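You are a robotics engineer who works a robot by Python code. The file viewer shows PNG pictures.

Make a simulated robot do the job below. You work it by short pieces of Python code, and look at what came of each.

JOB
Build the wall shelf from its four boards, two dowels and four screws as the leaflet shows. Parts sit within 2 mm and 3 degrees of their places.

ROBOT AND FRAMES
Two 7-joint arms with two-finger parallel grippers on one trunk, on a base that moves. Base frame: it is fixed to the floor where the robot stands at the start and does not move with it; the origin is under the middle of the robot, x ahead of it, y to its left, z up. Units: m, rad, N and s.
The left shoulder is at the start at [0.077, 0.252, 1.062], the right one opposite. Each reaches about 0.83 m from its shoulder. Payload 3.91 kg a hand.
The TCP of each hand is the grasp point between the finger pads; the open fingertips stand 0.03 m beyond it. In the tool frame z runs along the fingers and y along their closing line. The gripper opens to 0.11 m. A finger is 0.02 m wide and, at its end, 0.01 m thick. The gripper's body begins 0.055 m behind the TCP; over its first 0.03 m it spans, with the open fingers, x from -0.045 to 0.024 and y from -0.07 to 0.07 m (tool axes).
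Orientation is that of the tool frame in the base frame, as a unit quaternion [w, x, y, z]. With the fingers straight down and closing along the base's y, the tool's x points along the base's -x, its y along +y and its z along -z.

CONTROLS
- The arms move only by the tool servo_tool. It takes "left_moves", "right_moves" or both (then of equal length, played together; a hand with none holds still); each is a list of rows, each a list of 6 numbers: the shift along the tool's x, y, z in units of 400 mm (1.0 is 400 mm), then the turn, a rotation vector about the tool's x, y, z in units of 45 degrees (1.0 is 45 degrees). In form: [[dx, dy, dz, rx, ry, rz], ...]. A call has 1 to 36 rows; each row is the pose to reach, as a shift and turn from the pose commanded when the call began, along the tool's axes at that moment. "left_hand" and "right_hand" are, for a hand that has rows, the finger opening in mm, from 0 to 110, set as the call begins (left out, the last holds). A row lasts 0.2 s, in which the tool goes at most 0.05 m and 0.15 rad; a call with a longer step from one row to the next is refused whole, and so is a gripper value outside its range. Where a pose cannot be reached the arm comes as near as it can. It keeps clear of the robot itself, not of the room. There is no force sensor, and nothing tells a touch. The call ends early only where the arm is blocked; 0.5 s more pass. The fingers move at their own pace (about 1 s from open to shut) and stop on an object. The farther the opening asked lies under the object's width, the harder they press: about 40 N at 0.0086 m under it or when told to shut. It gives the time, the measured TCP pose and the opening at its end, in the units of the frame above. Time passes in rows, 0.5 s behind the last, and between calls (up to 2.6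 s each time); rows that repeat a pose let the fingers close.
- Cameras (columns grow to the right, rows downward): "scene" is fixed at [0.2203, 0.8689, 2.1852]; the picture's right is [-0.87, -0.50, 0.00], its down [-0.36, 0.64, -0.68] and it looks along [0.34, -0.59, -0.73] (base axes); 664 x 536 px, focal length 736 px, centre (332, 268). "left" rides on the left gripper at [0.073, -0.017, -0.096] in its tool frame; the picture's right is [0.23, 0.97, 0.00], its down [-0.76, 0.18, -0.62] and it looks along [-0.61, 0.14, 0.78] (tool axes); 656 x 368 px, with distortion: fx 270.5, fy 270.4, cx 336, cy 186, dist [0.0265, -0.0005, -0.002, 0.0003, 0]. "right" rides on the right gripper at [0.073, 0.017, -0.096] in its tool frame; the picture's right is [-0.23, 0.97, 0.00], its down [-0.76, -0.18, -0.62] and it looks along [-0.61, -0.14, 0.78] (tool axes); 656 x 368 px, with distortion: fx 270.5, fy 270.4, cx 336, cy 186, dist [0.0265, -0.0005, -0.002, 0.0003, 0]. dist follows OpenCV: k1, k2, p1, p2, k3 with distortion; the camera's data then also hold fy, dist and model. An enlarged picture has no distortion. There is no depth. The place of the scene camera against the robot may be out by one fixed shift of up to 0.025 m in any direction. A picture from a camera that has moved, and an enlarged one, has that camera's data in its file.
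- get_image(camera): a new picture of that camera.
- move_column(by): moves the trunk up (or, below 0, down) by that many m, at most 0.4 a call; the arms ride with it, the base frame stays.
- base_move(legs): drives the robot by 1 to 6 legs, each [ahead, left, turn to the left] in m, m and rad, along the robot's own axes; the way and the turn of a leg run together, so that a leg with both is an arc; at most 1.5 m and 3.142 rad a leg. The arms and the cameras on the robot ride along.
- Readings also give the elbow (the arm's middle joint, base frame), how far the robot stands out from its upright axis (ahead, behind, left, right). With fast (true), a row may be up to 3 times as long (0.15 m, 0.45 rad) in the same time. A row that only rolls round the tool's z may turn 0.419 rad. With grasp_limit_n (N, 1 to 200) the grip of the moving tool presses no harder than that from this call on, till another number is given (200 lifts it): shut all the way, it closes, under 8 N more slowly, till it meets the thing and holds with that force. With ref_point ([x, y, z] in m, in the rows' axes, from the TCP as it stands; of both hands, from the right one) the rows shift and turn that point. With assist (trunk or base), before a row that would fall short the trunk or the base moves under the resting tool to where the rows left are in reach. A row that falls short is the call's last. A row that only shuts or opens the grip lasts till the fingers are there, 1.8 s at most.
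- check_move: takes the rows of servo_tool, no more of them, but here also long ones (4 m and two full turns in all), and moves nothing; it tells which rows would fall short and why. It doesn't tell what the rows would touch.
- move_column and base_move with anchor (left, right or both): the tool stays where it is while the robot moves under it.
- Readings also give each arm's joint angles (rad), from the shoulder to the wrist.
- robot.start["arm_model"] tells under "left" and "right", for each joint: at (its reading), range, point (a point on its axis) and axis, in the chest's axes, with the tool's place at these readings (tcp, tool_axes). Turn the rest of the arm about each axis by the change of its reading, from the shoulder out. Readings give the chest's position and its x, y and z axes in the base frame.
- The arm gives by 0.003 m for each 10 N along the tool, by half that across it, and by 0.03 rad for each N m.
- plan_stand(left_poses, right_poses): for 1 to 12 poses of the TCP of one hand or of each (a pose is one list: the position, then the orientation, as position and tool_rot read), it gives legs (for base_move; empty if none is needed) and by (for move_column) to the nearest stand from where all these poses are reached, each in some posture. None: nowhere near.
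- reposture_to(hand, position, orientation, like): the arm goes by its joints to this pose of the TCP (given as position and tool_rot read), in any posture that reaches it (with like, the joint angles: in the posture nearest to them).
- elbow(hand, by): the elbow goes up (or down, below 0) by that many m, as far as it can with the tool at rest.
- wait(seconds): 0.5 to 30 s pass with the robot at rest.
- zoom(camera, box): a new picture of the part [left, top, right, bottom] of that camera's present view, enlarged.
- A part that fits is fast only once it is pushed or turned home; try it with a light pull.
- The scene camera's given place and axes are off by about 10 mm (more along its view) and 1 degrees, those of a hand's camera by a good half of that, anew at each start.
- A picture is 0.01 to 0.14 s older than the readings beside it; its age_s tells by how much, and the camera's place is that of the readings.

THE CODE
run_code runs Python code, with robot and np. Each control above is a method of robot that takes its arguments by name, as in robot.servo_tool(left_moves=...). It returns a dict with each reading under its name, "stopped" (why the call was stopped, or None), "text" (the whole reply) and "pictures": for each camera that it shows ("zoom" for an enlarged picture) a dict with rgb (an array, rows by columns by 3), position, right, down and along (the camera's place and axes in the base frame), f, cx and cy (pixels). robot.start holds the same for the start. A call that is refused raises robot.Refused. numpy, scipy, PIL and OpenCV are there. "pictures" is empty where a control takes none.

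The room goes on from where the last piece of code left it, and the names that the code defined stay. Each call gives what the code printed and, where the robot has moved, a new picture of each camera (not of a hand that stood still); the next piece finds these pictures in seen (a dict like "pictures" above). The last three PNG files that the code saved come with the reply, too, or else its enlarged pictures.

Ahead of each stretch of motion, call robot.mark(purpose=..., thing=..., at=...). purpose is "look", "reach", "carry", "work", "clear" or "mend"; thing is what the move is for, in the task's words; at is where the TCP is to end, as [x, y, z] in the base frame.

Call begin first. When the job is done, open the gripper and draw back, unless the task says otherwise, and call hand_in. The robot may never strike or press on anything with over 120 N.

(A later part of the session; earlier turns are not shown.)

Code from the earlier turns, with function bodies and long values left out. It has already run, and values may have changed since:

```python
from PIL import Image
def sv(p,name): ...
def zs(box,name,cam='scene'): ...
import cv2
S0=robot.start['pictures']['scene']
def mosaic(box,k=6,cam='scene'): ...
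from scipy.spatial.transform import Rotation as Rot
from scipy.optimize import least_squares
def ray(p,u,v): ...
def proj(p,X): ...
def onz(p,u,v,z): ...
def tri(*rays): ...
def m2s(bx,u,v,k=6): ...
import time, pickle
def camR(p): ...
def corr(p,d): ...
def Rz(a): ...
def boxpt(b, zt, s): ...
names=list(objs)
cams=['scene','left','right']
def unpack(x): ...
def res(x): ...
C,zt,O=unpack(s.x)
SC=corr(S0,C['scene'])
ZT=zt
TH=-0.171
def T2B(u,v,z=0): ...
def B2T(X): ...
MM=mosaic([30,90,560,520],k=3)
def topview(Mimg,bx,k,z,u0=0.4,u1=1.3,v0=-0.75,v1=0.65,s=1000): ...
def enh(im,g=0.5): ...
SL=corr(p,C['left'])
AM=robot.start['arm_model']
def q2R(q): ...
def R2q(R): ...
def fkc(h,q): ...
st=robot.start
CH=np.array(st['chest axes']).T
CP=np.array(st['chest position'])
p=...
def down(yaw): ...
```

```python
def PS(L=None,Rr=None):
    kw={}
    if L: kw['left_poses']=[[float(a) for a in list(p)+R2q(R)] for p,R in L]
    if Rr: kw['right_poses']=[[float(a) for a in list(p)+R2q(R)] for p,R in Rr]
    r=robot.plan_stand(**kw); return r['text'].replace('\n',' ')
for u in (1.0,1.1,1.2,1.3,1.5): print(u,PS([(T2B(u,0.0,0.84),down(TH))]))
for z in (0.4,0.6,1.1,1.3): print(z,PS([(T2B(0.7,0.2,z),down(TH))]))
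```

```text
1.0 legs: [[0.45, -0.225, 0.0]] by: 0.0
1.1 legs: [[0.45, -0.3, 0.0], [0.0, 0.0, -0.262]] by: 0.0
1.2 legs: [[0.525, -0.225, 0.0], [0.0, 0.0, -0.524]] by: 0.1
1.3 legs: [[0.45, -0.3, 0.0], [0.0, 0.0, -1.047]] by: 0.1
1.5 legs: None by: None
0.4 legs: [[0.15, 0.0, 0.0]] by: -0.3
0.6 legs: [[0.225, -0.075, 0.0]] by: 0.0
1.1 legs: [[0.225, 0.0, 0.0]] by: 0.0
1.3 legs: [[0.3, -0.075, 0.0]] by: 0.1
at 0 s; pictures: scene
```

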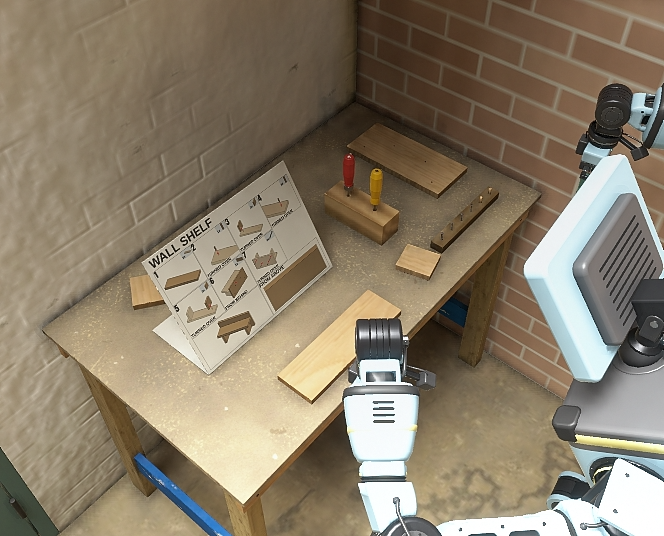

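```python
for p in [(0,1.6,.84),(0,1.9,.84),(0,2.3,.84),(-1.4,0.3,.84),(-1.8,0.3,.84),(1.4,0.8,.84),(1.5,0.2,.84),(0,-1.1,.84),(0,-1.3,.84)]:
    print(p,PS([(np.array(p),down(0))]))
for v in (-0.4,-0.2,0,0.2,0.4):
  for u in (1.25,1.35,1.45): print(u,v,PS([(T2B(u,v,0.84),down(TH))]))
```

```text
(0, 1.6, 0.84) legs: [[0.0, 0.9, 0.0]] by: 0.0
(0, 1.9, 0.84) legs: [[0.075, 1.2, 0.0]] by: 0.0
(0, 2.3, 0.84) legs: None by: None
(-1.4, 0.3, 0.84) legs: None by: None
(-1.8, 0.3, 0.84) legs: None by: None
(1.4, 0.8, 0.84) legs: [[0.825, 0.675, 0.0]] by: 0.0
(1.5, 0.2, 0.84) legs: [[1.05, 0.6, 0.0], [0.0, 0.0, -1.047]] by: 0.0
(0, -1.1, 0.84) legs: None by: None
(0, -1.3, 0.84) legs: None by: None
1.25 -0.4 legs: [[0.375, -0.375, 0.0], [0.0, 0.0, -1.571]] by: 0.1
1.35 -0.4 legs: None by: None
1.45 -0.4 legs: None by: None
1.25 -0.2 legs: [[0.45, -0.3, 0.0], [0.0, 0.0, -1.047]] by: 0.1
1.35 -0.2 legs: None by: None
1.45 -0.2 legs: None by: None
1.25 0 legs: [[0.45, -0.225, 0.0], [0.0, 0.0, -1.047]] by: 0.1
1.35 0 legs: None by: None
1.45 0 legs: None by: None
1.25 0.2 legs: [[0.525, -0.15, 0.0], [0.0, 0.0, -0.524]] by: 0.1
1.35 0.2 legs: [[1.05, 0.6, 0.0], [0.0, 0.0, -1.571]] by: -0.1
1.45 0.2 legs: [[1.05, 0.6, 0.0], [0.0, 0.0, -1.571]] by: -0.1
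1.25 0.4 legs: [[0.6, 0.0, 0.0], [0.0, 0.0, -0.262]] by: 0.1
1.35 0.4 legs: [[1.05, 0.6, 0.0], [0.0, 0.0, -1.047]] by: 0.0
1.45 0.4 legs: [[1.05, 0.6, 0.0], [0.0, 0.0, -1.571]] by: 0.0
at 0 s; pictures: scene
```

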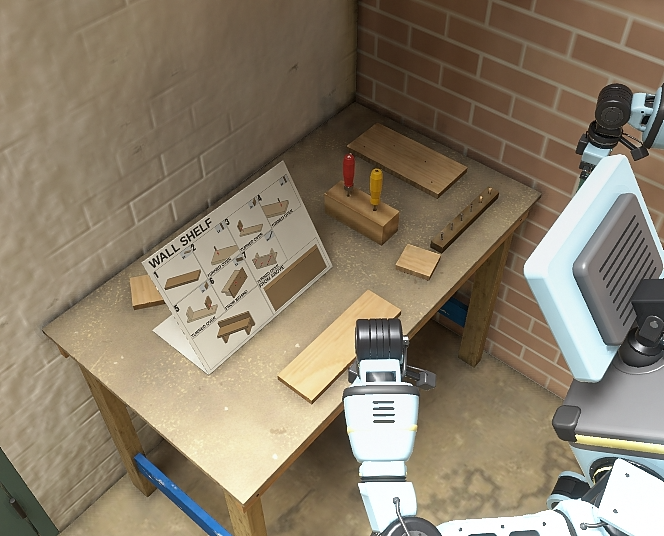

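```python
lib=r'''
from scipy.spatial.transform import Slerp
RT=Rz(TH)
def Rx(a): return Rot.from_euler('x',a).as_matrix()
def Ry(a): return Rot.from_euler('y',a).as_matrix()
D=np.pi/180
def tool(z,x):
    z=np.array(z,float);z/=np.linalg.norm(z);x=np.array(x,float);x-=z*(x@z);x/=np.linalg.norm(x);return np.stack([x,np.cross(z,x),z],1)
def TP(p,R): return RT@np.array(p,float),RT@R   # table frame pose -> base frame
LIM=np.array(AM['left']['range'])
def ikstep(h,q,p,R,qpref=None,it=60,w=0.05):
    q=np.array(q,float)
    mid=LIM.mean(1);half=(LIM[:,1]-LIM[:,0])/2
    for k in range(it):
        pc,Rc,pts,ax=fkc(h,q)
        e=np.r_[p-pc,0.3*Rot.from_matrix(R@Rc.T).as_rotvec()]
        J=np.r_[np.cross(ax,pc-pts).T,0.3*ax.T]
        Jp=J.T@np.linalg.inv(J@J.T+1e-4*np.eye(6))
        g=-((q-mid)/half)**5*w*4
        if qpref is not None: g=g+w*(qpref-q)*0.2
        dq=Jp@e+(np.eye(7)-Jp@J)@g*(k<it-6)
        n=np.abs(dq).max()
        if n>0.3: dq*=0.3/n
        q=np.clip(q+dq,LIM[:,0],LIM[:,1])
    pc,Rc,pts,ax=fkc(h,q)
    return q,np.linalg.norm(p-pc),np.linalg.norm(Rot.from_matrix(R@Rc.T).as_rotvec()),pts
def chest_at(u,v,yaw,dz=0,ch=None,cp=None):
    ch=CH if ch is None else ch; cp=CP if cp is None else cp
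    Rb=Rz(TH+yaw); return Rb@ch, T2B(u,v)+Rb@cp+np.array([0,0,dz])
def simpath(h,q,poses,chest,show=None,it=8):
    ch,cp=chest; out=[]
    for i,(p,R) in enumerate(poses):
        q,ep,er,pts=ikstep(h,q,ch.T@(p-cp),ch.T@R,it=it+6)
        out.append((q,ep,er,pts@ch.T+cp))
    return out
def path(keys,v=0.04,w=0.12,blend=0.04,n=None,ease=True):
    """keys: list of (p,R), first is start. Rounded corners, eased ends. returns poses per row"""
    P=[np.array(k[0],float) for k in keys];Rs=Rot.from_matrix([k[1] for k in keys])
    d=[max(np.linalg.norm(P[i+1]-P[i])/v,(Rs[i+1]*Rs[i].inv()).magnitude()/w,1e-3) for i in range(len(P)-1)]
    s=np.r_[0,np.cumsum(d)];L=s[-1]
    g=np.linspace(0,L,801)
    Pg=np.stack([np.interp(g,s,[p[j] for p in P]) for j in range(3)],1)
    Q=Slerp(s,Rs)(np.clip(g,0,L)).as_quat()
    for i in range(1,len(Q)):
        if Q[i]@Q[i-1]<0: Q[i]=-Q[i]
    k=int(blend/v/L*800)
    if len(P)>2 and k>0:
        A=np.c_[Pg,Q];k=min(k,200)
        E=np.r_[2*A[0]-A[k:0:-1],A,2*A[-1]-A[-2:-k-2:-1]]
        ker=np.hanning(2*k+3)[1:-1];ker/=ker.sum()
        A=np.stack([np.convolve(E[:,j],ker,'valid') for j in range(7)],1);Pg,Q=A[:,:3],A[:,3:]
    ta=2.0 if ease else 1e-6
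    N=n or int(np.ceil(L+(min(ta,L) if ease else 0)))
    N=max(N,1);ta=min(ta,N/2);vv=1/(N-ta)
    out=[]
    for t in range(1,N+1):
        f=vv*t*t/(2*ta) if t<ta else (1-vv*(N-t)**2/(2*ta) if t>N-ta else vv*(t-ta/2))
        x=min(f,1)*800;i=min(int(x),799);a=x-i
        out.append((Pg[i]*(1-a)+Pg[i+1]*a,Rot.from_quat(Q[i]*(1-a)+Q[i+1]*a).as_matrix()))
    out[-1]=(P[-1],Rs[-1].as_matrix())
    return out
def rows_from(c,poses):
    p0,R0=c;out=[];prev=np.zeros(3)
    for p,R in poses:
        rv=Rot.from_matrix(R0.T@R).as_rotvec();a=np.linalg.norm(rv)
        if a>1e-6:
            cands=[rv*(1+k*2*np.pi/a) for k in(-1,0,1)];rv=min(cands,key=lambda c_:np.linalg.norm(c_-prev))
        prev=rv
        out.append([float(x) for x in np.r_[R0.T@(p-p0)/0.4,rv/(np.pi/4)]])
    return out
def meas(h,r=None):
    r=r or ST; return np.array(r[h+'_position']),q2R(r[h+'_tool_rot'])
def upd(r):
    for k,v in r.items():
        if k not in('pictures','text'): ST[k]=v
    LOG.append({k:v for k,v in r.items() if k!='pictures'})
def sync(*hs):
    for h in hs or ('left','right'): CMD[h]=meas(h)
def rep(h):
    p,R=meas(h);e=p-CMD[h][0];er=Rot.from_matrix(R@CMD[h][1].T).as_rotvec()
    print(h,'T',B2T(p),'err mm',np.round(B2T(e)*1e3,1),'deg',np.round(B2T(er)/D,2),'w',ST[h+'_width'],'q',ST[h+'_joint angles'],'elb',np.round(B2T(ST[h+'_elbow']),3))
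def pad(L,Rr):
    if L and Rr:
        n=max(len(L),len(Rr));L=L+[L[-1]]*(n-len(L));Rr=Rr+[Rr[-1]]*(n-len(Rr))
    return L,Rr
def check(L=None,Rr=None):
    L,Rr=pad(L,Rr);kw={}
    n=len(L or Rr);idx=list(range(n)) if n<=36 else [int(round(i)) for i in np.linspace(0,n-1,36)]
    if L: kw['left_moves']=[rows_from(CMD['left'],L)[i] for i in idx]
    if Rr: kw['right_moves']=[rows_from(CMD['right'],Rr)[i] for i in idx]
    return robot.check_move(**kw)['text']
def run(L=None,Rr=None,lh=None,rh=None,quiet=False,**kw0):
    L,Rr=pad(L,Rr);n=len(L or Rr)
    for a in range(0,n,36):
        kw=dict(kw0)
        if L:
            kw['left_moves']=rows_from(CMD['left'],L[a:a+36])
            if lh is not None and a==0: kw['left_hand']=lh
        if Rr:
            kw['right_moves']=rows_from(CMD['right'],Rr[a:a+36])
            if rh is not None and a==0: kw['right_hand']=rh
        r=robot.servo_tool(**kw);upd(r)
        if L: CMD['left']=L[a:a+36][-1]
        if Rr: CMD['right']=Rr[a:a+36][-1]
        if r['stopped'] or 'short' in r['text']:
            print('STOPPED',r['stopped'],r['text']);break
    if not quiet:
        if L: rep('left')
        if Rr: rep('right')
    r_=r
    return r
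def mark(purpose,thing,p): robot.mark(purpose=purpose,thing=thing,at=[round(float(x),4) for x in p])
'''
exec(lib)
ST={};LOG=[];CMD={};upd(robot.start);sync()
# test the flip
for dz in (0.0,0.15):
  chest=chest_at(0.2,0.06,0,dz)
  for h,sg in (('left',1),('right',-1)):
    q0=ST[h+'_joint angles']; pc,Rc,_,_=fkc(h,q0); s0=(chest[0]@pc+chest[1],chest[0]@Rc)
    for cam in (1,-1):
        Rd=tool([0,0,-1],[0,cam,0]); Rh=Rx(-sg*90*D)@Rd
        keys=[TP([0.685,0.1,0.95],Rd),TP([0.685,0.1,0.832],Rd),TP([0.66,0.06+sg*0.03,1.05],Rh)]
        if h=='right': keys=keys[::-1]
        q=q0;prev=s0;print(dz,h,cam)
        for k in keys:
            o=simpath(h,q,path([prev,k]),chest);q=o[-1][0];prev=k
            print('   ',np.round(q,2),round(max(x[1] for x in o),4),np.round(B2T(o[-1][3][3]),2))
```

```text
0.0 left 1
    [ 2.18  0.33 -1.4   1.71 -1.5   1.75 -3.  ] 0.0001 [0.6  0.39 1.08]
    [ 2.15  0.34 -1.71  1.73 -1.58  1.43 -3.  ] 0.0001 [0.6  0.39 1.06]
    [ 1.16  0.14 -0.2   2.05 -1.54  1.33 -3.  ] 0.0002 [0.49 0.35 0.81]
0.0 left -1
    [ 2.37  0.34 -1.63  1.71 -1.35  1.56 -0.21] 0.0 [0.59 0.39 1.14]
    [ 2.15  0.34 -1.71  1.73 -1.58  1.43 -0.18] 0.0 [0.6  0.39 1.06]
    [ 1.52  0.73 -0.85  2.05 -0.98  0.64 -0.78] 0.0 [0.5  0.52 0.93]
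0.0 right 1
    [-1.15  2.27  1.74  2.05  2.86 -0.42  1.77] 0.011 [ 0.51 -0.43  1.03]
    [-0.98  2.57  1.41  1.71  1.58 -1.41  3.  ] 0.1885 [ 0.57 -0.35  1.07]
    [-0.7   2.57  1.42  1.68  1.86 -1.44  3.  ] 0.1868 [ 0.56 -0.35  1.15]
0.0 right -1
    [-1.15  2.27  1.75  2.05  2.86 -0.42 -1.36] 0.0139 [ 0.51 -0.43  1.03]
    [-0.99  2.57  1.43  1.71  1.57 -1.42 -0.03] 0.1888 [ 0.57 -0.35  1.07]
    [-0.75  2.57  1.48  1.68  1.82 -1.49 -0.08] 0.1871 [ 0.56 -0.35  1.14]
0.15 left 1
    [ 2.15  0.32 -1.8   1.71 -1.59  1.34 -3.  ] 0.0001 [0.6  0.39 1.21]
    [ 2.07  0.21 -2.08  1.56 -1.64  1.04 -3.  ] 0.0001 [0.61 0.35 1.18]
    [ 0.84  0.11 -0.18  1.92 -1.53  1.36 -3.  ] 0.0004 [0.4  0.34 0.9 ]
0.15 left -1
    [ 2.08  0.33 -1.72  1.71 -1.65  1.41 -0.18] 0.0 [0.6  0.39 1.19]
    [ 1.84  0.29 -1.77  1.56 -1.86  1.29 -0.23] 0.0 [0.59 0.38 1.11]
    [ 1.19  0.68 -0.87  1.92 -0.9   0.69 -1.24] 0.0 [0.45 0.5  1.  ]
0.15 right 1
    [-1.15  2.28  1.64  1.99  2.86 -0.43  1.26] 0.1166 [ 0.51 -0.42  1.18]
    [-1.15  2.57  1.32  1.61  1.32 -1.28  3.  ] 0.2365 [ 0.57 -0.35  1.16]
    [-1.07  2.57  1.42  1.7   1.49 -1.42  3.  ] 0.2319 [ 0.57 -0.35  1.19]
0.15 right -1
    [ 0.96  0.44 -0.49  1.92  1.88 -1.   -1.03] 0.0 [ 0.42 -0.32  0.94]
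    [ 1.71  0.07 -1.59  1.35  1.17 -1.43 -0.26] 0.0 [ 0.58 -0.19  1.08]
    [ 1.99  0.11 -1.62  1.51  1.43 -1.5  -0.16] 0.0 [ 0.61 -0.2   1.16]
at 0 s; pictures: none, as the robot has not moved
```

```python
mark('reach','shelf board',[0.5014,0.2382,1.197])
r=robot.move_column(by=0.15); upd(r); sync(); print(r['text'])
```

```text
clock: 2.4
left_position: [0.5031, 0.2373, 1.1957]
left_tool_rot: [-0.001, 0.0, 1.0, 0.002]
left_width: 0.1102
left_joint angles: [1.929, 0.677, -1.183, 1.562, -1.508, 2.009, -2.231]
left_elbow: [0.3075, 0.4385, 1.2578]
right_position: [0.3504, -0.5063, 1.2233]
right_tool_rot: [0.001, 0.001, 1.0, 0.0]
right_width: 0.11
right_joint angles: [0.372, 1.986, 0.134, 1.778, 2.026, -1.696, 0.248]
right_elbow: [0.0489, -0.5538, 1.3627]
trunk travel left (down, up): [-0.475, 0.039]
robot x, y, heading: [0.0006, 0.0, -0.004]
stands out: [0.555, 0.28, 0.517, 0.627]
chest position: [0.0149, 0.0002, 1.227]
chest axes: [[0.9608, 0.0001, -0.2773], [0.0, 1.0, 0.0001], [0.2773, -0.0001, 0.9608]]
at 2 s; pictures: scene, right, left
```

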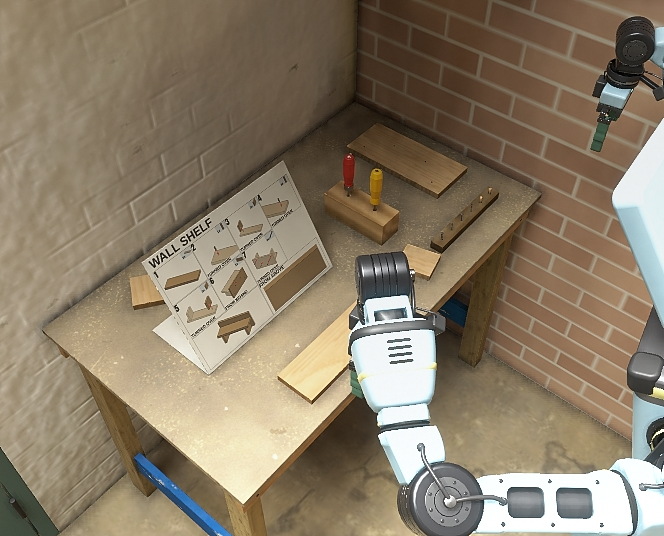

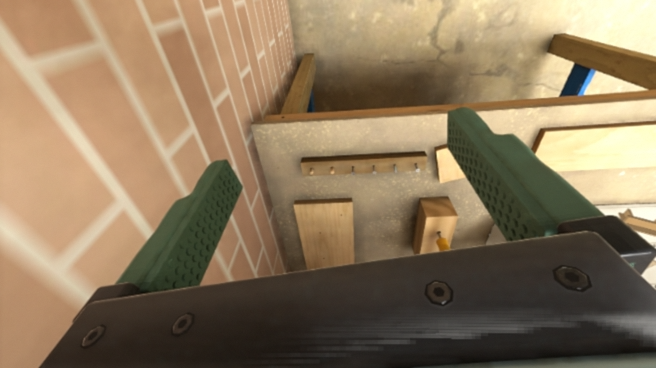

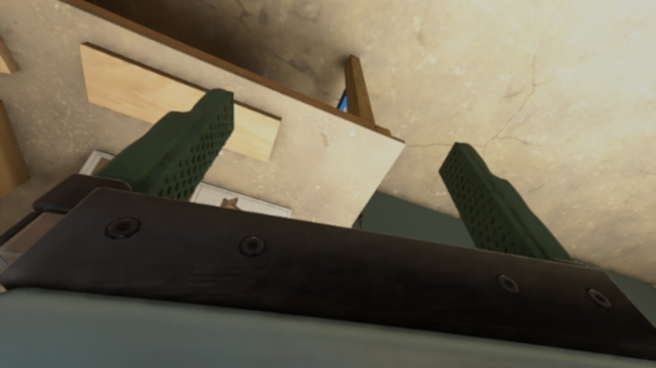

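```python
lib2=r'''
def grab(cam,k=3,box=None,store=True):
    """sharp pinhole mosaic of the present view"""
    P=robot.get_image(camera=cam)['pictures'][cam];h,w=P['rgb'].shape[:2]
    l,t,r,b=box or (0,0,w,h);l=max(0,int(l));t=max(0,int(t));r=min(w,int(r));b=min(h,int(b))
    V={kk:P[kk] for kk in('position','right','down','along')}
    V.update(f=P['f']*k,cx=(P['cx']-l+.5)*k-.5,cy=(P['cy']-t+.5)*k-.5,cam=cam,clock=ST['clock'])
    W,H=int((r-l)*k),int((b-t)*k)
    X,Y=np.meshgrid((np.arange(W,dtype=np.float32)-V['cx'])/V['f'],(np.arange(H,dtype=np.float32)-V['cy'])/V['f'])
    X=X.astype(np.float32);Y=Y.astype(np.float32)
    kk=1+0.0265*(X*X+Y*Y) if cam!='scene' else 1
    base=cv2.remap(P['rgb'],(P['cx']+P['f']*X*kk).astype(np.float32),(P['cy']+P['f']*Y*kk).astype(np.float32),cv2.INTER_LINEAR).astype(np.float32)
    acc=np.zeros((H,W,3),np.float32);wt=np.zeros((H,W),np.float32)
    tw,th=int(w/k),int(h/k)
    nx=max(1,int(np.ceil((r-l-tw)/(tw*0.85)))+1);ny=max(1,int(np.ceil((b-t-th)/(th*0.85)))+1)
    for x in (np.linspace(l,r-tw,nx) if nx>1 else [(l+r-tw)/2]):
        for y in (np.linspace(t,b-th,ny) if ny>1 else [(t+b-th)/2]):
            x=int(np.clip(x,0,w-tw));y=int(np.clip(y,0,h-th))
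            p=robot.zoom(camera=cam,box=[x,y,x+tw,y+th])['pictures']['zoom']
            u=X*np.float32(p['f'])+np.float32(p['cx']);v=Y*np.float32(p['f'])+np.float32(p['cy']);hh,ww=p['rgb'].shape[:2]
            m=np.clip(np.minimum(np.minimum(u,ww-1-u),np.minimum(v,hh-1-v)),0,25)
            ys,xs=np.nonzero(m.any(1))[0],np.nonzero(m.any(0))[0]
            if len(ys)==0: continue
            sl=(slice(ys[0],ys[-1]+1),slice(xs[0],xs[-1]+1))
            im=cv2.remap(p['rgb'],u[sl],v[sl],cv2.INTER_CUBIC).astype(np.float32);mm=m[sl]
            g=base[sl][mm>0].mean(0)/np.maximum(im[mm>0].mean(0),1) if nx*ny>1 else 1
            acc[sl]+=im*g*mm[...,None];wt[sl]+=mm
    V['rgb']=np.clip(acc/np.maximum(wt,1e-6)[...,None],0,255).astype(np.uint8)
    if cam!='scene': V['tcp']=meas(cam);V['width']=ST[cam+'_width']
    if store: V['id']=len(VIEWS);VIEWS.append(V)
    return V
def show(V,name,box=None,s=None,g=1,pts=None,lines=None):
    im=V['rgb'] if isinstance(V,dict) else V
    l,t,r,b=[int(x) for x in box] if box is not None else (0,0,im.shape[1],im.shape[0])
    l=max(l,0);t=max(t,0)
    im=im[t:b,l:r];s=s or min(1400/im.shape[1],1100/im.shape[0])
    im=cv2.resize(enh(im,g),None,fx=s,fy=s,interpolation=cv2.INTER_AREA if s<1 else cv2.INTER_CUBIC)
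    f=lambda q:(int(round(((q[0]-l+.5)*s-.5)*16)),int(round(((q[1]-t+.5)*s-.5)*16)))
    for q in (pts if pts is not None else []):
        if np.abs(q).max()<1e5: cv2.circle(im,f(q),24,(0,255,255),-1,cv2.LINE_AA,4)
    for a,b_ in (lines or []):
        if max(np.abs(a).max(),np.abs(b_).max())<1e5: cv2.line(im,f(a),f(b_),(0,255,0),1,cv2.LINE_AA,4)
    Image.fromarray(im).save(name);print(name,'origin',(l,t),'scale',round(s,4))
'''
exec(lib2);VIEWS=[]
t0=time.time()
MAP=grab('scene',5,[35,95,550,510]);print(time.time()-t0)
vl=grab('left',3,[0,0,656,290]);vr=grab('right',3,[0,0,656,290]);print(time.time()-t0)
show(vr,'a.png');show(vl,'b.png')
```

```text
29.816481113433838
44.350440979003906
a.png origin (0, 0) scale 0.7114
b.png origin (0, 0) scale 0.7114
at 2 s; pictures: a.png, b.png
```

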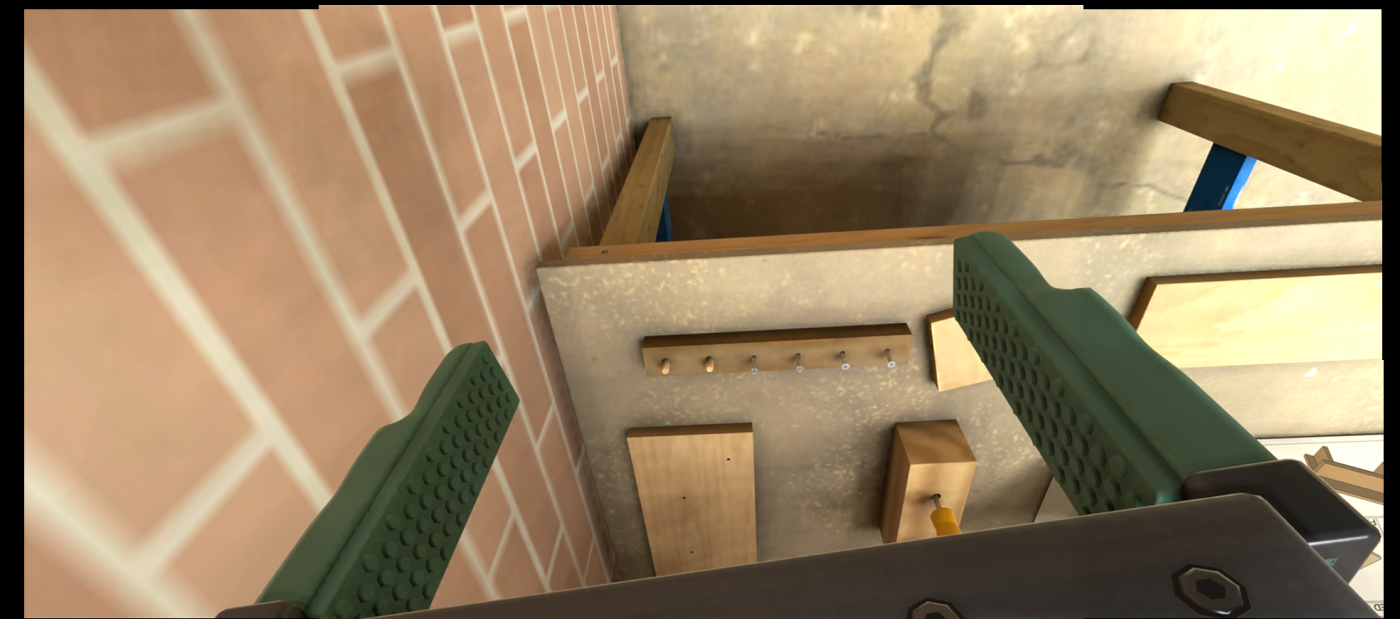

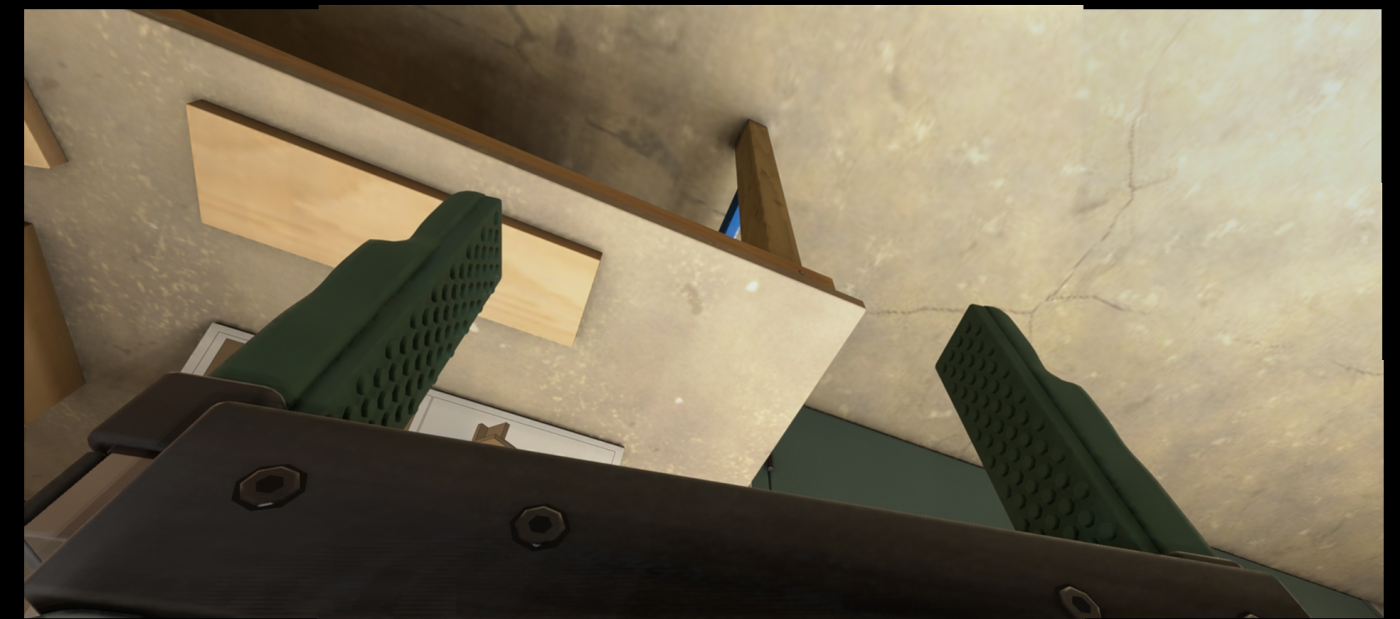

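```python
lib3=r'''
def slim(V): return {k:V[k] for k in('position','right','down','along','f','cx','cy')}
def cv_(V,noise=True):
    """view with calibration (and its own fitted pose noise)"""
    q=corr(slim(V),C[V['cam']])
    if noise and V.get('dn') is not None: q=corr(q,V['dn'])
    q['rgb']=V.get('rgb');return q
def rays(p,uv):
    uv=np.atleast_2d(uv);return p['along']+((uv[:,0]-p['cx'])/p['f'])[:,None]*p['right']+((uv[:,1]-p['cy'])/p['f'])[:,None]*p['down']
def onzs(p,uv,z):
    d=rays(p,uv);return p['position']+d*((z-p['position'][2])/d[:,2])[:,None]
GU0,GU1,GV0,GV1,GS=0.59,1.25,-0.62,0.53,0.0005
def g2w(xy,z): 
    xy=np.atleast_2d(xy);return np.stack([GU1-xy[:,1]*GS,GV1-xy[:,0]*GS,np.full(len(xy),z)],1)@RT.T
def ortho(p,z):
    W,H=int((GV1-GV0)/GS),int((GU1-GU0)/GS)
    o=g2w([[0,0]],z)[0];ex=g2w([[1,0]],z)[0]-o;ey=g2w([[0,1]],z)[0]-o
    K=np.array([[p['f'],0,p['cx']],[0,p['f'],p['cy']],[0,0,1]]);Hm=K@camR(p).T@np.stack([ex,ey,o-p['position']],1)
    g=p['rgb'].astype(np.float32);g=g[...,0]*.45+g[...,1]*.45+g[...,2]*.1
    g=cv2.GaussianBlur(g,(0,0),1.0)
    im=cv2.warpPerspective(g,Hm,(W,H),flags=cv2.INTER_LINEAR|cv2.WARP_INVERSE_MAP)
    zz=Hm[2,0]*np.arange(W)[None]+Hm[2,1]*np.arange(H)[:,None]+Hm[2,2]
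    im[zz<0.03]=0
    ok=cv2.erode((im>25).astype(np.uint8),np.ones((9,9),np.uint8))
    L=np.log(im+8);hp=cv2.GaussianBlur(L,(0,0),1.3)-cv2.GaussianBlur(L,(0,0),6)
    bad=cv2.dilate((np.abs(hp)>0.16).astype(np.uint8),np.ones((13,13),np.uint8))
    return hp,(ok>0)&(bad==0)
_oc={}
def register(V,ref=None,sr=16,hw=24,thr=0.6):
    ref=ref or MAP;a=cv_(ref);b=cv_(V)
    key=(ref['id'],tuple(np.round(C[ref['cam']],6)),round(ZT,6))
    if key not in _oc: _oc.clear();_oc[key]=ortho(a,ZT)
    A,ma=_oc[key];Bm,mb=ortho(b,ZT);pa=[];pb=[]
    for y in range(hw+sr,A.shape[0]-hw-sr,32):
        for x in range(hw+sr,A.shape[1]-hw-sr,32):
            sl=(slice(y-hw,y+hw+1),slice(x-hw,x+hw+1))
            if not(ma[sl].all() and mb[sl].all()): continue
            c=cv2.matchTemplate(A[y-hw-sr:y+hw+sr+1,x-hw-sr:x+hw+sr+1],Bm[sl],cv2.TM_CCOEFF_NORMED)
            _,mx,_,(i,j)=cv2.minMaxLoc(c)
            if mx<thr or min(i,j)<1 or max(i,j)>2*sr-1: continue
            dx=.5*(c[j,i-1]-c[j,i+1])/(c[j,i-1]+c[j,i+1]-2*mx);dy=.5*(c[j-1,i]-c[j+1,i])/(c[j-1,i]+c[j+1,i]-2*mx)
            pb.append((x,y));pa.append((x+i-sr+dx,y+j-sr+dy))
    pa=np.array(pa);pb=np.array(pb,float)
    if len(pa)<8: print('view',V['id'],'few matches',len(pa));return 0
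    Hm,inl=cv2.findHomography(pa,pb,cv2.RANSAC,1.0);inl=inl.ravel()>0
    if inl.sum()<8: print('view',V['id'],'few inliers');return 0
    e=cv2.perspectiveTransform(pa[inl][None],Hm)[0]-pb[inl]
    print('view',V['id'],V['cam'],'ref',ref['id'],'matches',len(pa),'inl',inl.sum(),'rms mm',round(float(e.std()*GS*1e3),3),'mean shift mm',(pa-pb)[inl].mean(0)*GS*1e3)
    V.setdefault('m',{})[ref['id']]=(proj(a,g2w(pa[inl],ZT)),proj(b,g2w(pb[inl],ZT)))
    return inl.sum()
SIGP,SIGR=0.0004,0.0012
EXTRA=[]
def BA(verbose=True):
    global ZT
    vs=[V for V in VIEWS if V['cam']!='scene' and V.get('m')]
    def unp(x): return {c:x[6*i:6*i+6] for i,c in enumerate(cams)},x[18],{V['id']:x[19+6*i:25+6*i] for i,V in enumerate(vs)}
    def rs(x):
        Cc,z,dn=unp(x);r=[];cache={}
        def cam(V):
            if V['id'] not in cache:
                q=corr(slim(V),Cc[V['cam']])
                cache[V['id']]=corr(q,dn[V['id']]) if V['id'] in dn else q
            return cache[V['id']]
        for V in vs:
            for rid,(ua,ub) in V['m'].items():
                n=len(ua);st=max(1,n//70)
                r.append(((onzs(cam(VIEWS[rid]),ua[::st],z)-onzs(cam(V),ub[::st],z))[:,:2]/0.0002).ravel())
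            # reading noise is about the TCP, not the camera
            d=dn[V['id']];q=slim(V);tc=camR(q).T@(V['tcp'][0]-q['position'])
            r.append(np.r_[(d[:3]+np.cross(d[3:],tc))/SIGP,d[3:]/SIGR])
        r.append(Cc['scene']/np.array([.02]*3+[.012]*3))
        for c in cams[1:]: r.append(Cc[c]/np.array([.003]*3+[.006]*3))
        for fn in EXTRA: r.append(fn(Cc,z))
        return np.concatenate(r)
    x0=np.r_[np.concatenate([C[c] for c in cams]),ZT,np.concatenate([V['dn'] if V.get('dn') is not None else np.zeros(6) for V in vs])]
    s=least_squares(rs,x0,loss='soft_l1',f_scale=2,x_scale=1e-3);Cc,z,dn=unp(s.x)
    for c in cams: C[c]=Cc[c].copy()
    ZT=float(z)
    for V in vs: V['dn']=dn[V['id']].copy()
    sd=np.sqrt(np.diag(np.linalg.inv(s.jac.T@s.jac)))
    if verbose:
        for i,c in enumerate(cams): print(c,np.round(C[c]*1e3,2),'+-',np.round(sd[6*i:6*i+6]*1e3,2))
        print('ZT',round(ZT,5),'+-',round(sd[18],5),'rms',round(float(s.fun.std()),2))
        for V in vs[-8:]:
            d=V['dn'];q=slim(V);R=camR(q);tc=R.T@(V['tcp'][0]-q['position'])
            print('  v',V['id'],V['cam'],'tcp noise mm',np.round(B2T(R@(d[:3]+np.cross(d[3:],tc)))*1e3,2),'mrad',np.round(B2T(R@d[3:])*1e3,1))
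'''
exec(lib3)
register(vl,sr=30,thr=0.5);register(vr,sr=30,thr=0.5)
BA()
# camera pose in the tool frame as reported
for V in (vl,vr):
    p,R=V['tcp'];print(R.T@(V['position']-p),R.T@camR(V))
print([ (l['left_position'],l['right_position']) for l in LOG])
```

```text
view 1 left ref 0 matches 317 inl 280 rms mm 0.089 mean shift mm [1.3761 2.1555]
view 2 right ref 0 matches 313 inl 219 rms mm 0.121 mean shift mm [-1.2306  1.4549]
scene [ 12.84  10.68   8.32 -15.84 -10.12  -4.16] +- [4.7  2.83 7.59 0.56 2.5  2.69]
left [-0.98  3.   -1.01 -0.44 -2.47 -7.74] +- [2.84 2.73 2.37 1.32 2.5  3.01]
right [ 0.37 -2.8   0.74  8.06 -4.74 -0.63] +- [2.94 2.7  2.32 1.45 2.48 2.98]
ZT 0.80107 +- 0.00363 rms 0.52
  v 1 left tcp noise mm [ 0.03 -0.01  0.04] mrad [-0.2 -0.1  0.2]
  v 2 right tcp noise mm [-0.03  0.01 -0.04] mrad [-0.1  0.2 -0.1]
[ 0.0734 -0.0159 -0.0946] [[ 0.2271 -0.7616 -0.6069]
 [ 0.9739  0.1777  0.1414]
 [ 0.0002 -0.6232  0.7821]]
[ 0.0705  0.0159 -0.0947] [[-0.2268 -0.7628 -0.6055]
 [ 0.9739 -0.1772 -0.1415]
 [ 0.0006 -0.6218  0.7831]]
[([0.5014, 0.2382, 1.0474], [0.3503, -0.5066, 1.0752]), ([0.5031, 0.2373, 1.1957], [0.3504, -0.5063, 1.2233])]
at 2 s; pictures: none, as the robot has not moved
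```

```python
r=robot.get_image(camera='left');print(r['text']);print({k:v for k,v in r['pictures']['left'].items() if k!='rgb'})
print({k:v for k,v in seen['left'].items() if k!='rgb'} if 'left' in seen else seen.keys())
print(slim(vl));print(slim(vr))
CH2=np.array(ST['chest axes']).T;CP2=np.array(ST['chest position'])
for h in ('left','right'):
    p,R,_,_=fkc(h,ST[h+'_joint angles']);print(CH2@p+CP2,ST[h+'_position'])
MOUNT={'left':(np.array([0.073,-0.017,-0.096]),),'right':(np.array([0.073,0.017,-0.096]),)}
for V in (robot.start['pictures']['left'],vl,robot.start['pictures']['right'],vr): print(V['position'],Rot.from_matrix(camR(V)).as_rotvec())
```

```text
taken
{'position': array([0.4299, 0.221 , 1.2904]), 'right': array([-0.2271,  0.9739,  0.0042]), 'down': array([0.7629, 0.1752, 0.6224]), 'along': array([ 0.6054,  0.1445, -0.7827]), 'f': 270.5, 'cx': 336.0, 'cy': 186.0, 'fy': 270.4, 'dist': array([ 0.0265, -0.0005, -0.002 ,  0.0003,  0.    ]), 'model': 'radial', 'age_s': 0.033}
{'position': array([0.4299, 0.221 , 1.2904]), 'right': array([-0.2271,  0.9739,  0.0042]), 'down': array([0.7629, 0.1752, 0.6224]), 'along': array([ 0.6054,  0.1445, -0.7827]), 'f': 270.5, 'cx': 336.0, 'cy': 186.0, 'fy': 270.4, 'dist': array([ 0.0265, -0.0005, -0.002 ,  0.0003,  0.    ]), 'model': 'radial', 'age_s': 0.033}
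{'position': array([0.4299, 0.221 , 1.2904]), 'right': array([-0.2271,  0.9739,  0.0042]), 'down': array([0.7629, 0.1752, 0.6224]), 'along': array([ 0.6054,  0.1445, -0.7827]), 'f': 811.5, 'cx': 1009.0, 'cy': 559.0}
{'position': array([ 0.2797, -0.4903,  1.3179]), 'right': array([ 0.2287,  0.9735, -0.0002]), 'down': array([ 0.7612, -0.1788,  0.6234]), 'along': array([ 0.6068, -0.1427, -0.782 ]), 'f': 811.5, 'cx': 1009.0, 'cy': 559.0}
[0.5028 0.2384 1.1956] [0.5031, 0.2373, 1.1957]
[ 0.3518 -0.5072  1.2228] [0.3504, -0.5063, 1.2233]
[0.4273 0.2217 1.1422] [1.6326 2.0632 0.721 ]
[0.4299 0.221  1.2904] [1.6392 2.0623 0.7238]
[ 0.278  -0.4899  1.1692] [2.0053 1.5875 0.5572]
[ 0.2797 -0.4903  1.3179] [2.0052 1.5887 0.5556]
at 2 s; pictures: none, as the robot has not moved
```

```python
def drive(u,v,yaw,**kw):
    x,y,h=ST['robot x, y, heading'];tgt=T2B(u,v);dh=TH+yaw-h
    d=Rz(-(h+dh/2))@(tgt-np.array([x,y,0]))
    if abs(dh)>1e-6: d=d/(np.sin(dh/2)/(dh/2))
    r=robot.base_move(legs=[[float(d[0]),float(d[1]),float(dh)]],**kw);upd(r);sync()
    x,y,h=ST['robot x, y, heading'];print('base',B2T([x,y,0]),h-TH,r['stopped']);return r
mark('reach','shelf board',T2B(0.753,0.357,1.196))
r=drive(0.25,0.12,0);print(r['text'])
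```

```text
base [0.2443 0.1258 0.    ] 0.0030000000000000027 None
clock: 4.8
left_position: [0.7994, 0.2295, 1.1971]
left_tool_rot: [0.0, 0.084, 0.996, 0.001]
left_width: 0.1102
left_joint angles: [1.932, 0.677, -1.183, 1.564, -1.508, 2.011, -2.229]
left_elbow: [0.6416, 0.4591, 1.2553]
right_position: [0.5262, -0.4792, 1.2236]
right_tool_rot: [0.001, 0.084, 0.996, -0.001]
right_width: 0.11
right_joint angles: [0.375, 1.986, 0.134, 1.778, 2.026, -1.696, 0.248]
right_elbow: [0.2229, -0.4767, 1.363]
trunk travel left (down, up): [-0.476, 0.039]
robot x, y, heading: [0.2621, 0.0824, -0.168]
stands out: [0.555, 0.28, 0.517, 0.627]
chest position: [0.2791, 0.0776, 1.2258]
chest axes: [[0.9472, -0.1604, -0.2775], [0.1669, 0.986, -0.0002], [0.2736, -0.0462, 0.9607]]
at 5 s; pictures: scene, right, left
```

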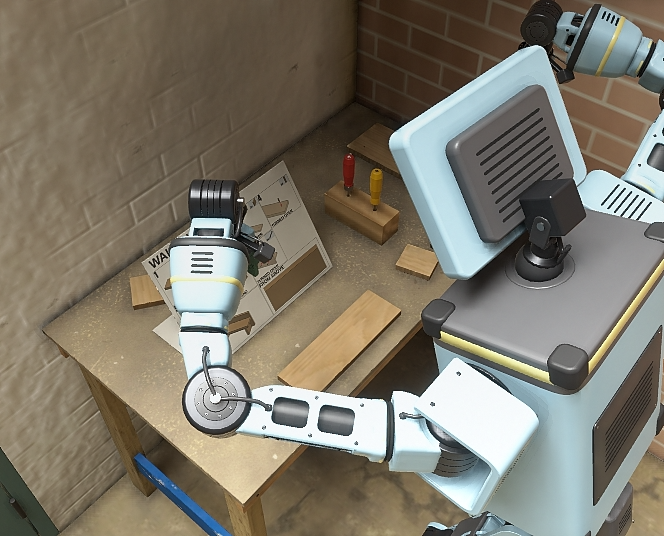

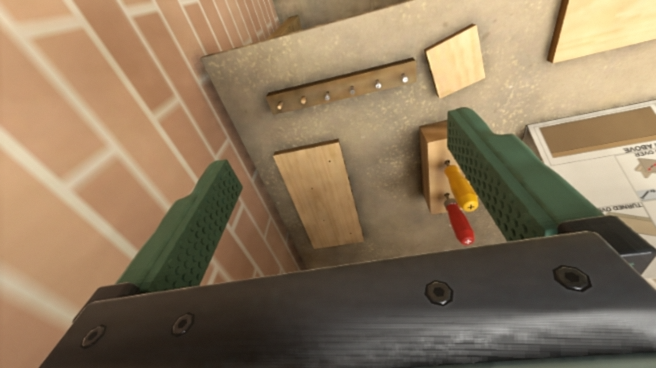

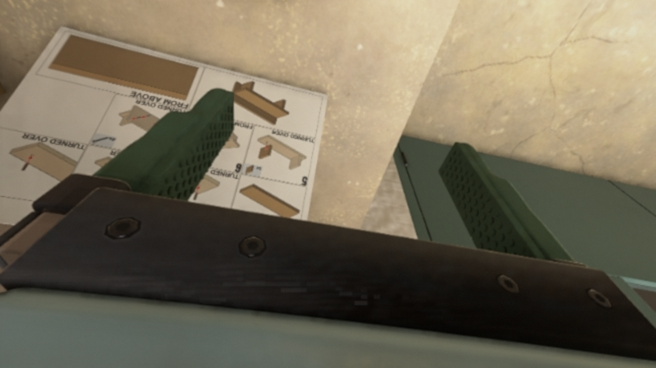

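```python
vl2=grab('left',3,[0,0,480,250]);vr2=grab('right',5,[190,0,656,275])
register(vl2,sr=24,thr=0.5);register(vr2,sr=24,thr=0.5);BA()
show(vr2,'a.png')
```

```text
view 3 left ref 0 matches 333 inl 306 rms mm 0.069 mean shift mm [-0.5325 -1.1353]
view 4 right ref 0 matches 434 inl 349 rms mm 0.146 mean shift mm [ 0.1581 -1.8362]
scene [ 14.93  12.04  15.97 -15.42 -10.61  -6.06] +- [3.76 2.51 4.3  0.2  1.38 1.49]
left [-2.05  2.17 -1.4   0.73 -0.65 -9.18] +- [2.77 2.49 2.34 0.94 1.57 1.76]
right [ 2.8  -1.65  1.23  9.13 -3.45 -2.5 ] +- [1.89 2.02 2.05 0.93 1.5  1.76]
ZT 0.80352 +- 0.00252 rms 0.52
  v 1 left tcp noise mm [0.04 0.02 0.01] mrad [-0.7 -0.7 -0.3]
  v 2 right tcp noise mm [-0.12  0.09 -0.16] mrad [-0.2  0.2 -0.2]
  v 3 left tcp noise mm [-0.02 -0.04  0.03] mrad [0.6 0.7 0.5]
  v 4 right tcp noise mm [ 0.1  -0.06  0.12] mrad [0.  0.  0.2]
a.png origin (0, 0) scale 0.6009
at 5 s; pictures: a.png
```

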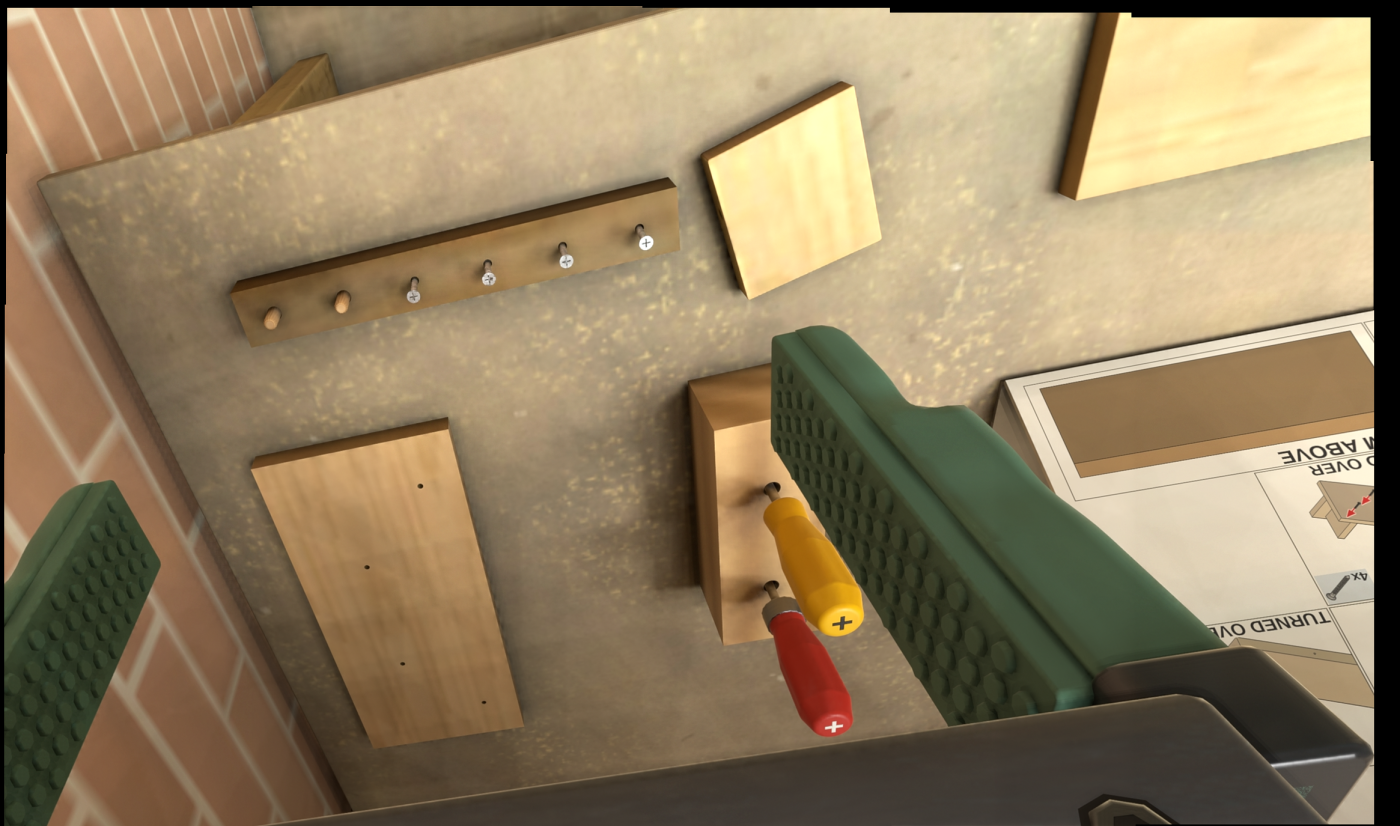

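```python
sa,ca=0.6235,np.sqrt(1-0.6235**2)
def mount(h):
    s=1 if h=='right' else -1;a=np.arctan2(0.2292,0.9734)
    al=np.array([-sa*np.cos(a),-s*sa*np.sin(a),ca]);ri=np.array([-s*np.sin(a),np.cos(a),0]);return np.array([0.073,s*0.0171,-0.096]),np.stack([ri,np.cross(al,ri),al],1)
MT={h:mount(h) for h in('left','right')}
def tcp_cam(V,h=None,noise=True):
    h=h or V['cam'];q=slim(V)
    if noise and V.get('dn') is not None:
        q=cv_(V);d=C[h];R2=camR(q);R=R2@Rot.from_rotvec(d[3:]).as_matrix().T;pos=q['position']-R@d[:3]
    else: R=camR(q);pos=q['position']
    Rt=R@MT[h][1].T;return pos-Rt@MT[h][0],Rt
for V in VIEWS[1:]:
    p,R=tcp_cam(V,noise=False);print(V['cam'],(V['tcp'][1].T@(V['tcp'][0]-p))*1e3,Rot.from_matrix(R.T@V['tcp'][1]).as_rotvec()*1e3)
def fingerlines(V,w):
    p,R=tcp_cam(V);q=cv_(V);L=[]
    for s in(1,-1):
        c=[proj(q,p+R@np.array([x,s*w/2,z]))[0] for x,z in((.01,-.03),(.01,.03),(-.01,.03),(-.01,-.03))]
        L+=list(zip(c[:-1],c[1:]))
    return L
show(vr,'a.png',box=[500,250,1700,850],lines=fingerlines(vr,0.11),g=0.6)
show(vl,'b.png',box=[400,200,1600,800],lines=fingerlines(vl,0.11),g=0.6)
```

```text
left [-0.3847 -0.9961 -1.411 ] [-0.2469 -0.3376 -2.1758]
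right [ 2.2869  1.0721 -1.4181] [-0.1177 -2.2133  2.4747]
left [-0.7837 -1.806  -1.1506] [-0.3942  1.8911 -1.8893]
right [-0.0181 -0.3228 -0.4306] [0.7949 1.2708 0.8311]
a.png origin (500, 250) scale 1.1667
b.png origin (400, 200) scale 1.1667
at 5 s; pictures: a.png, b.png
```

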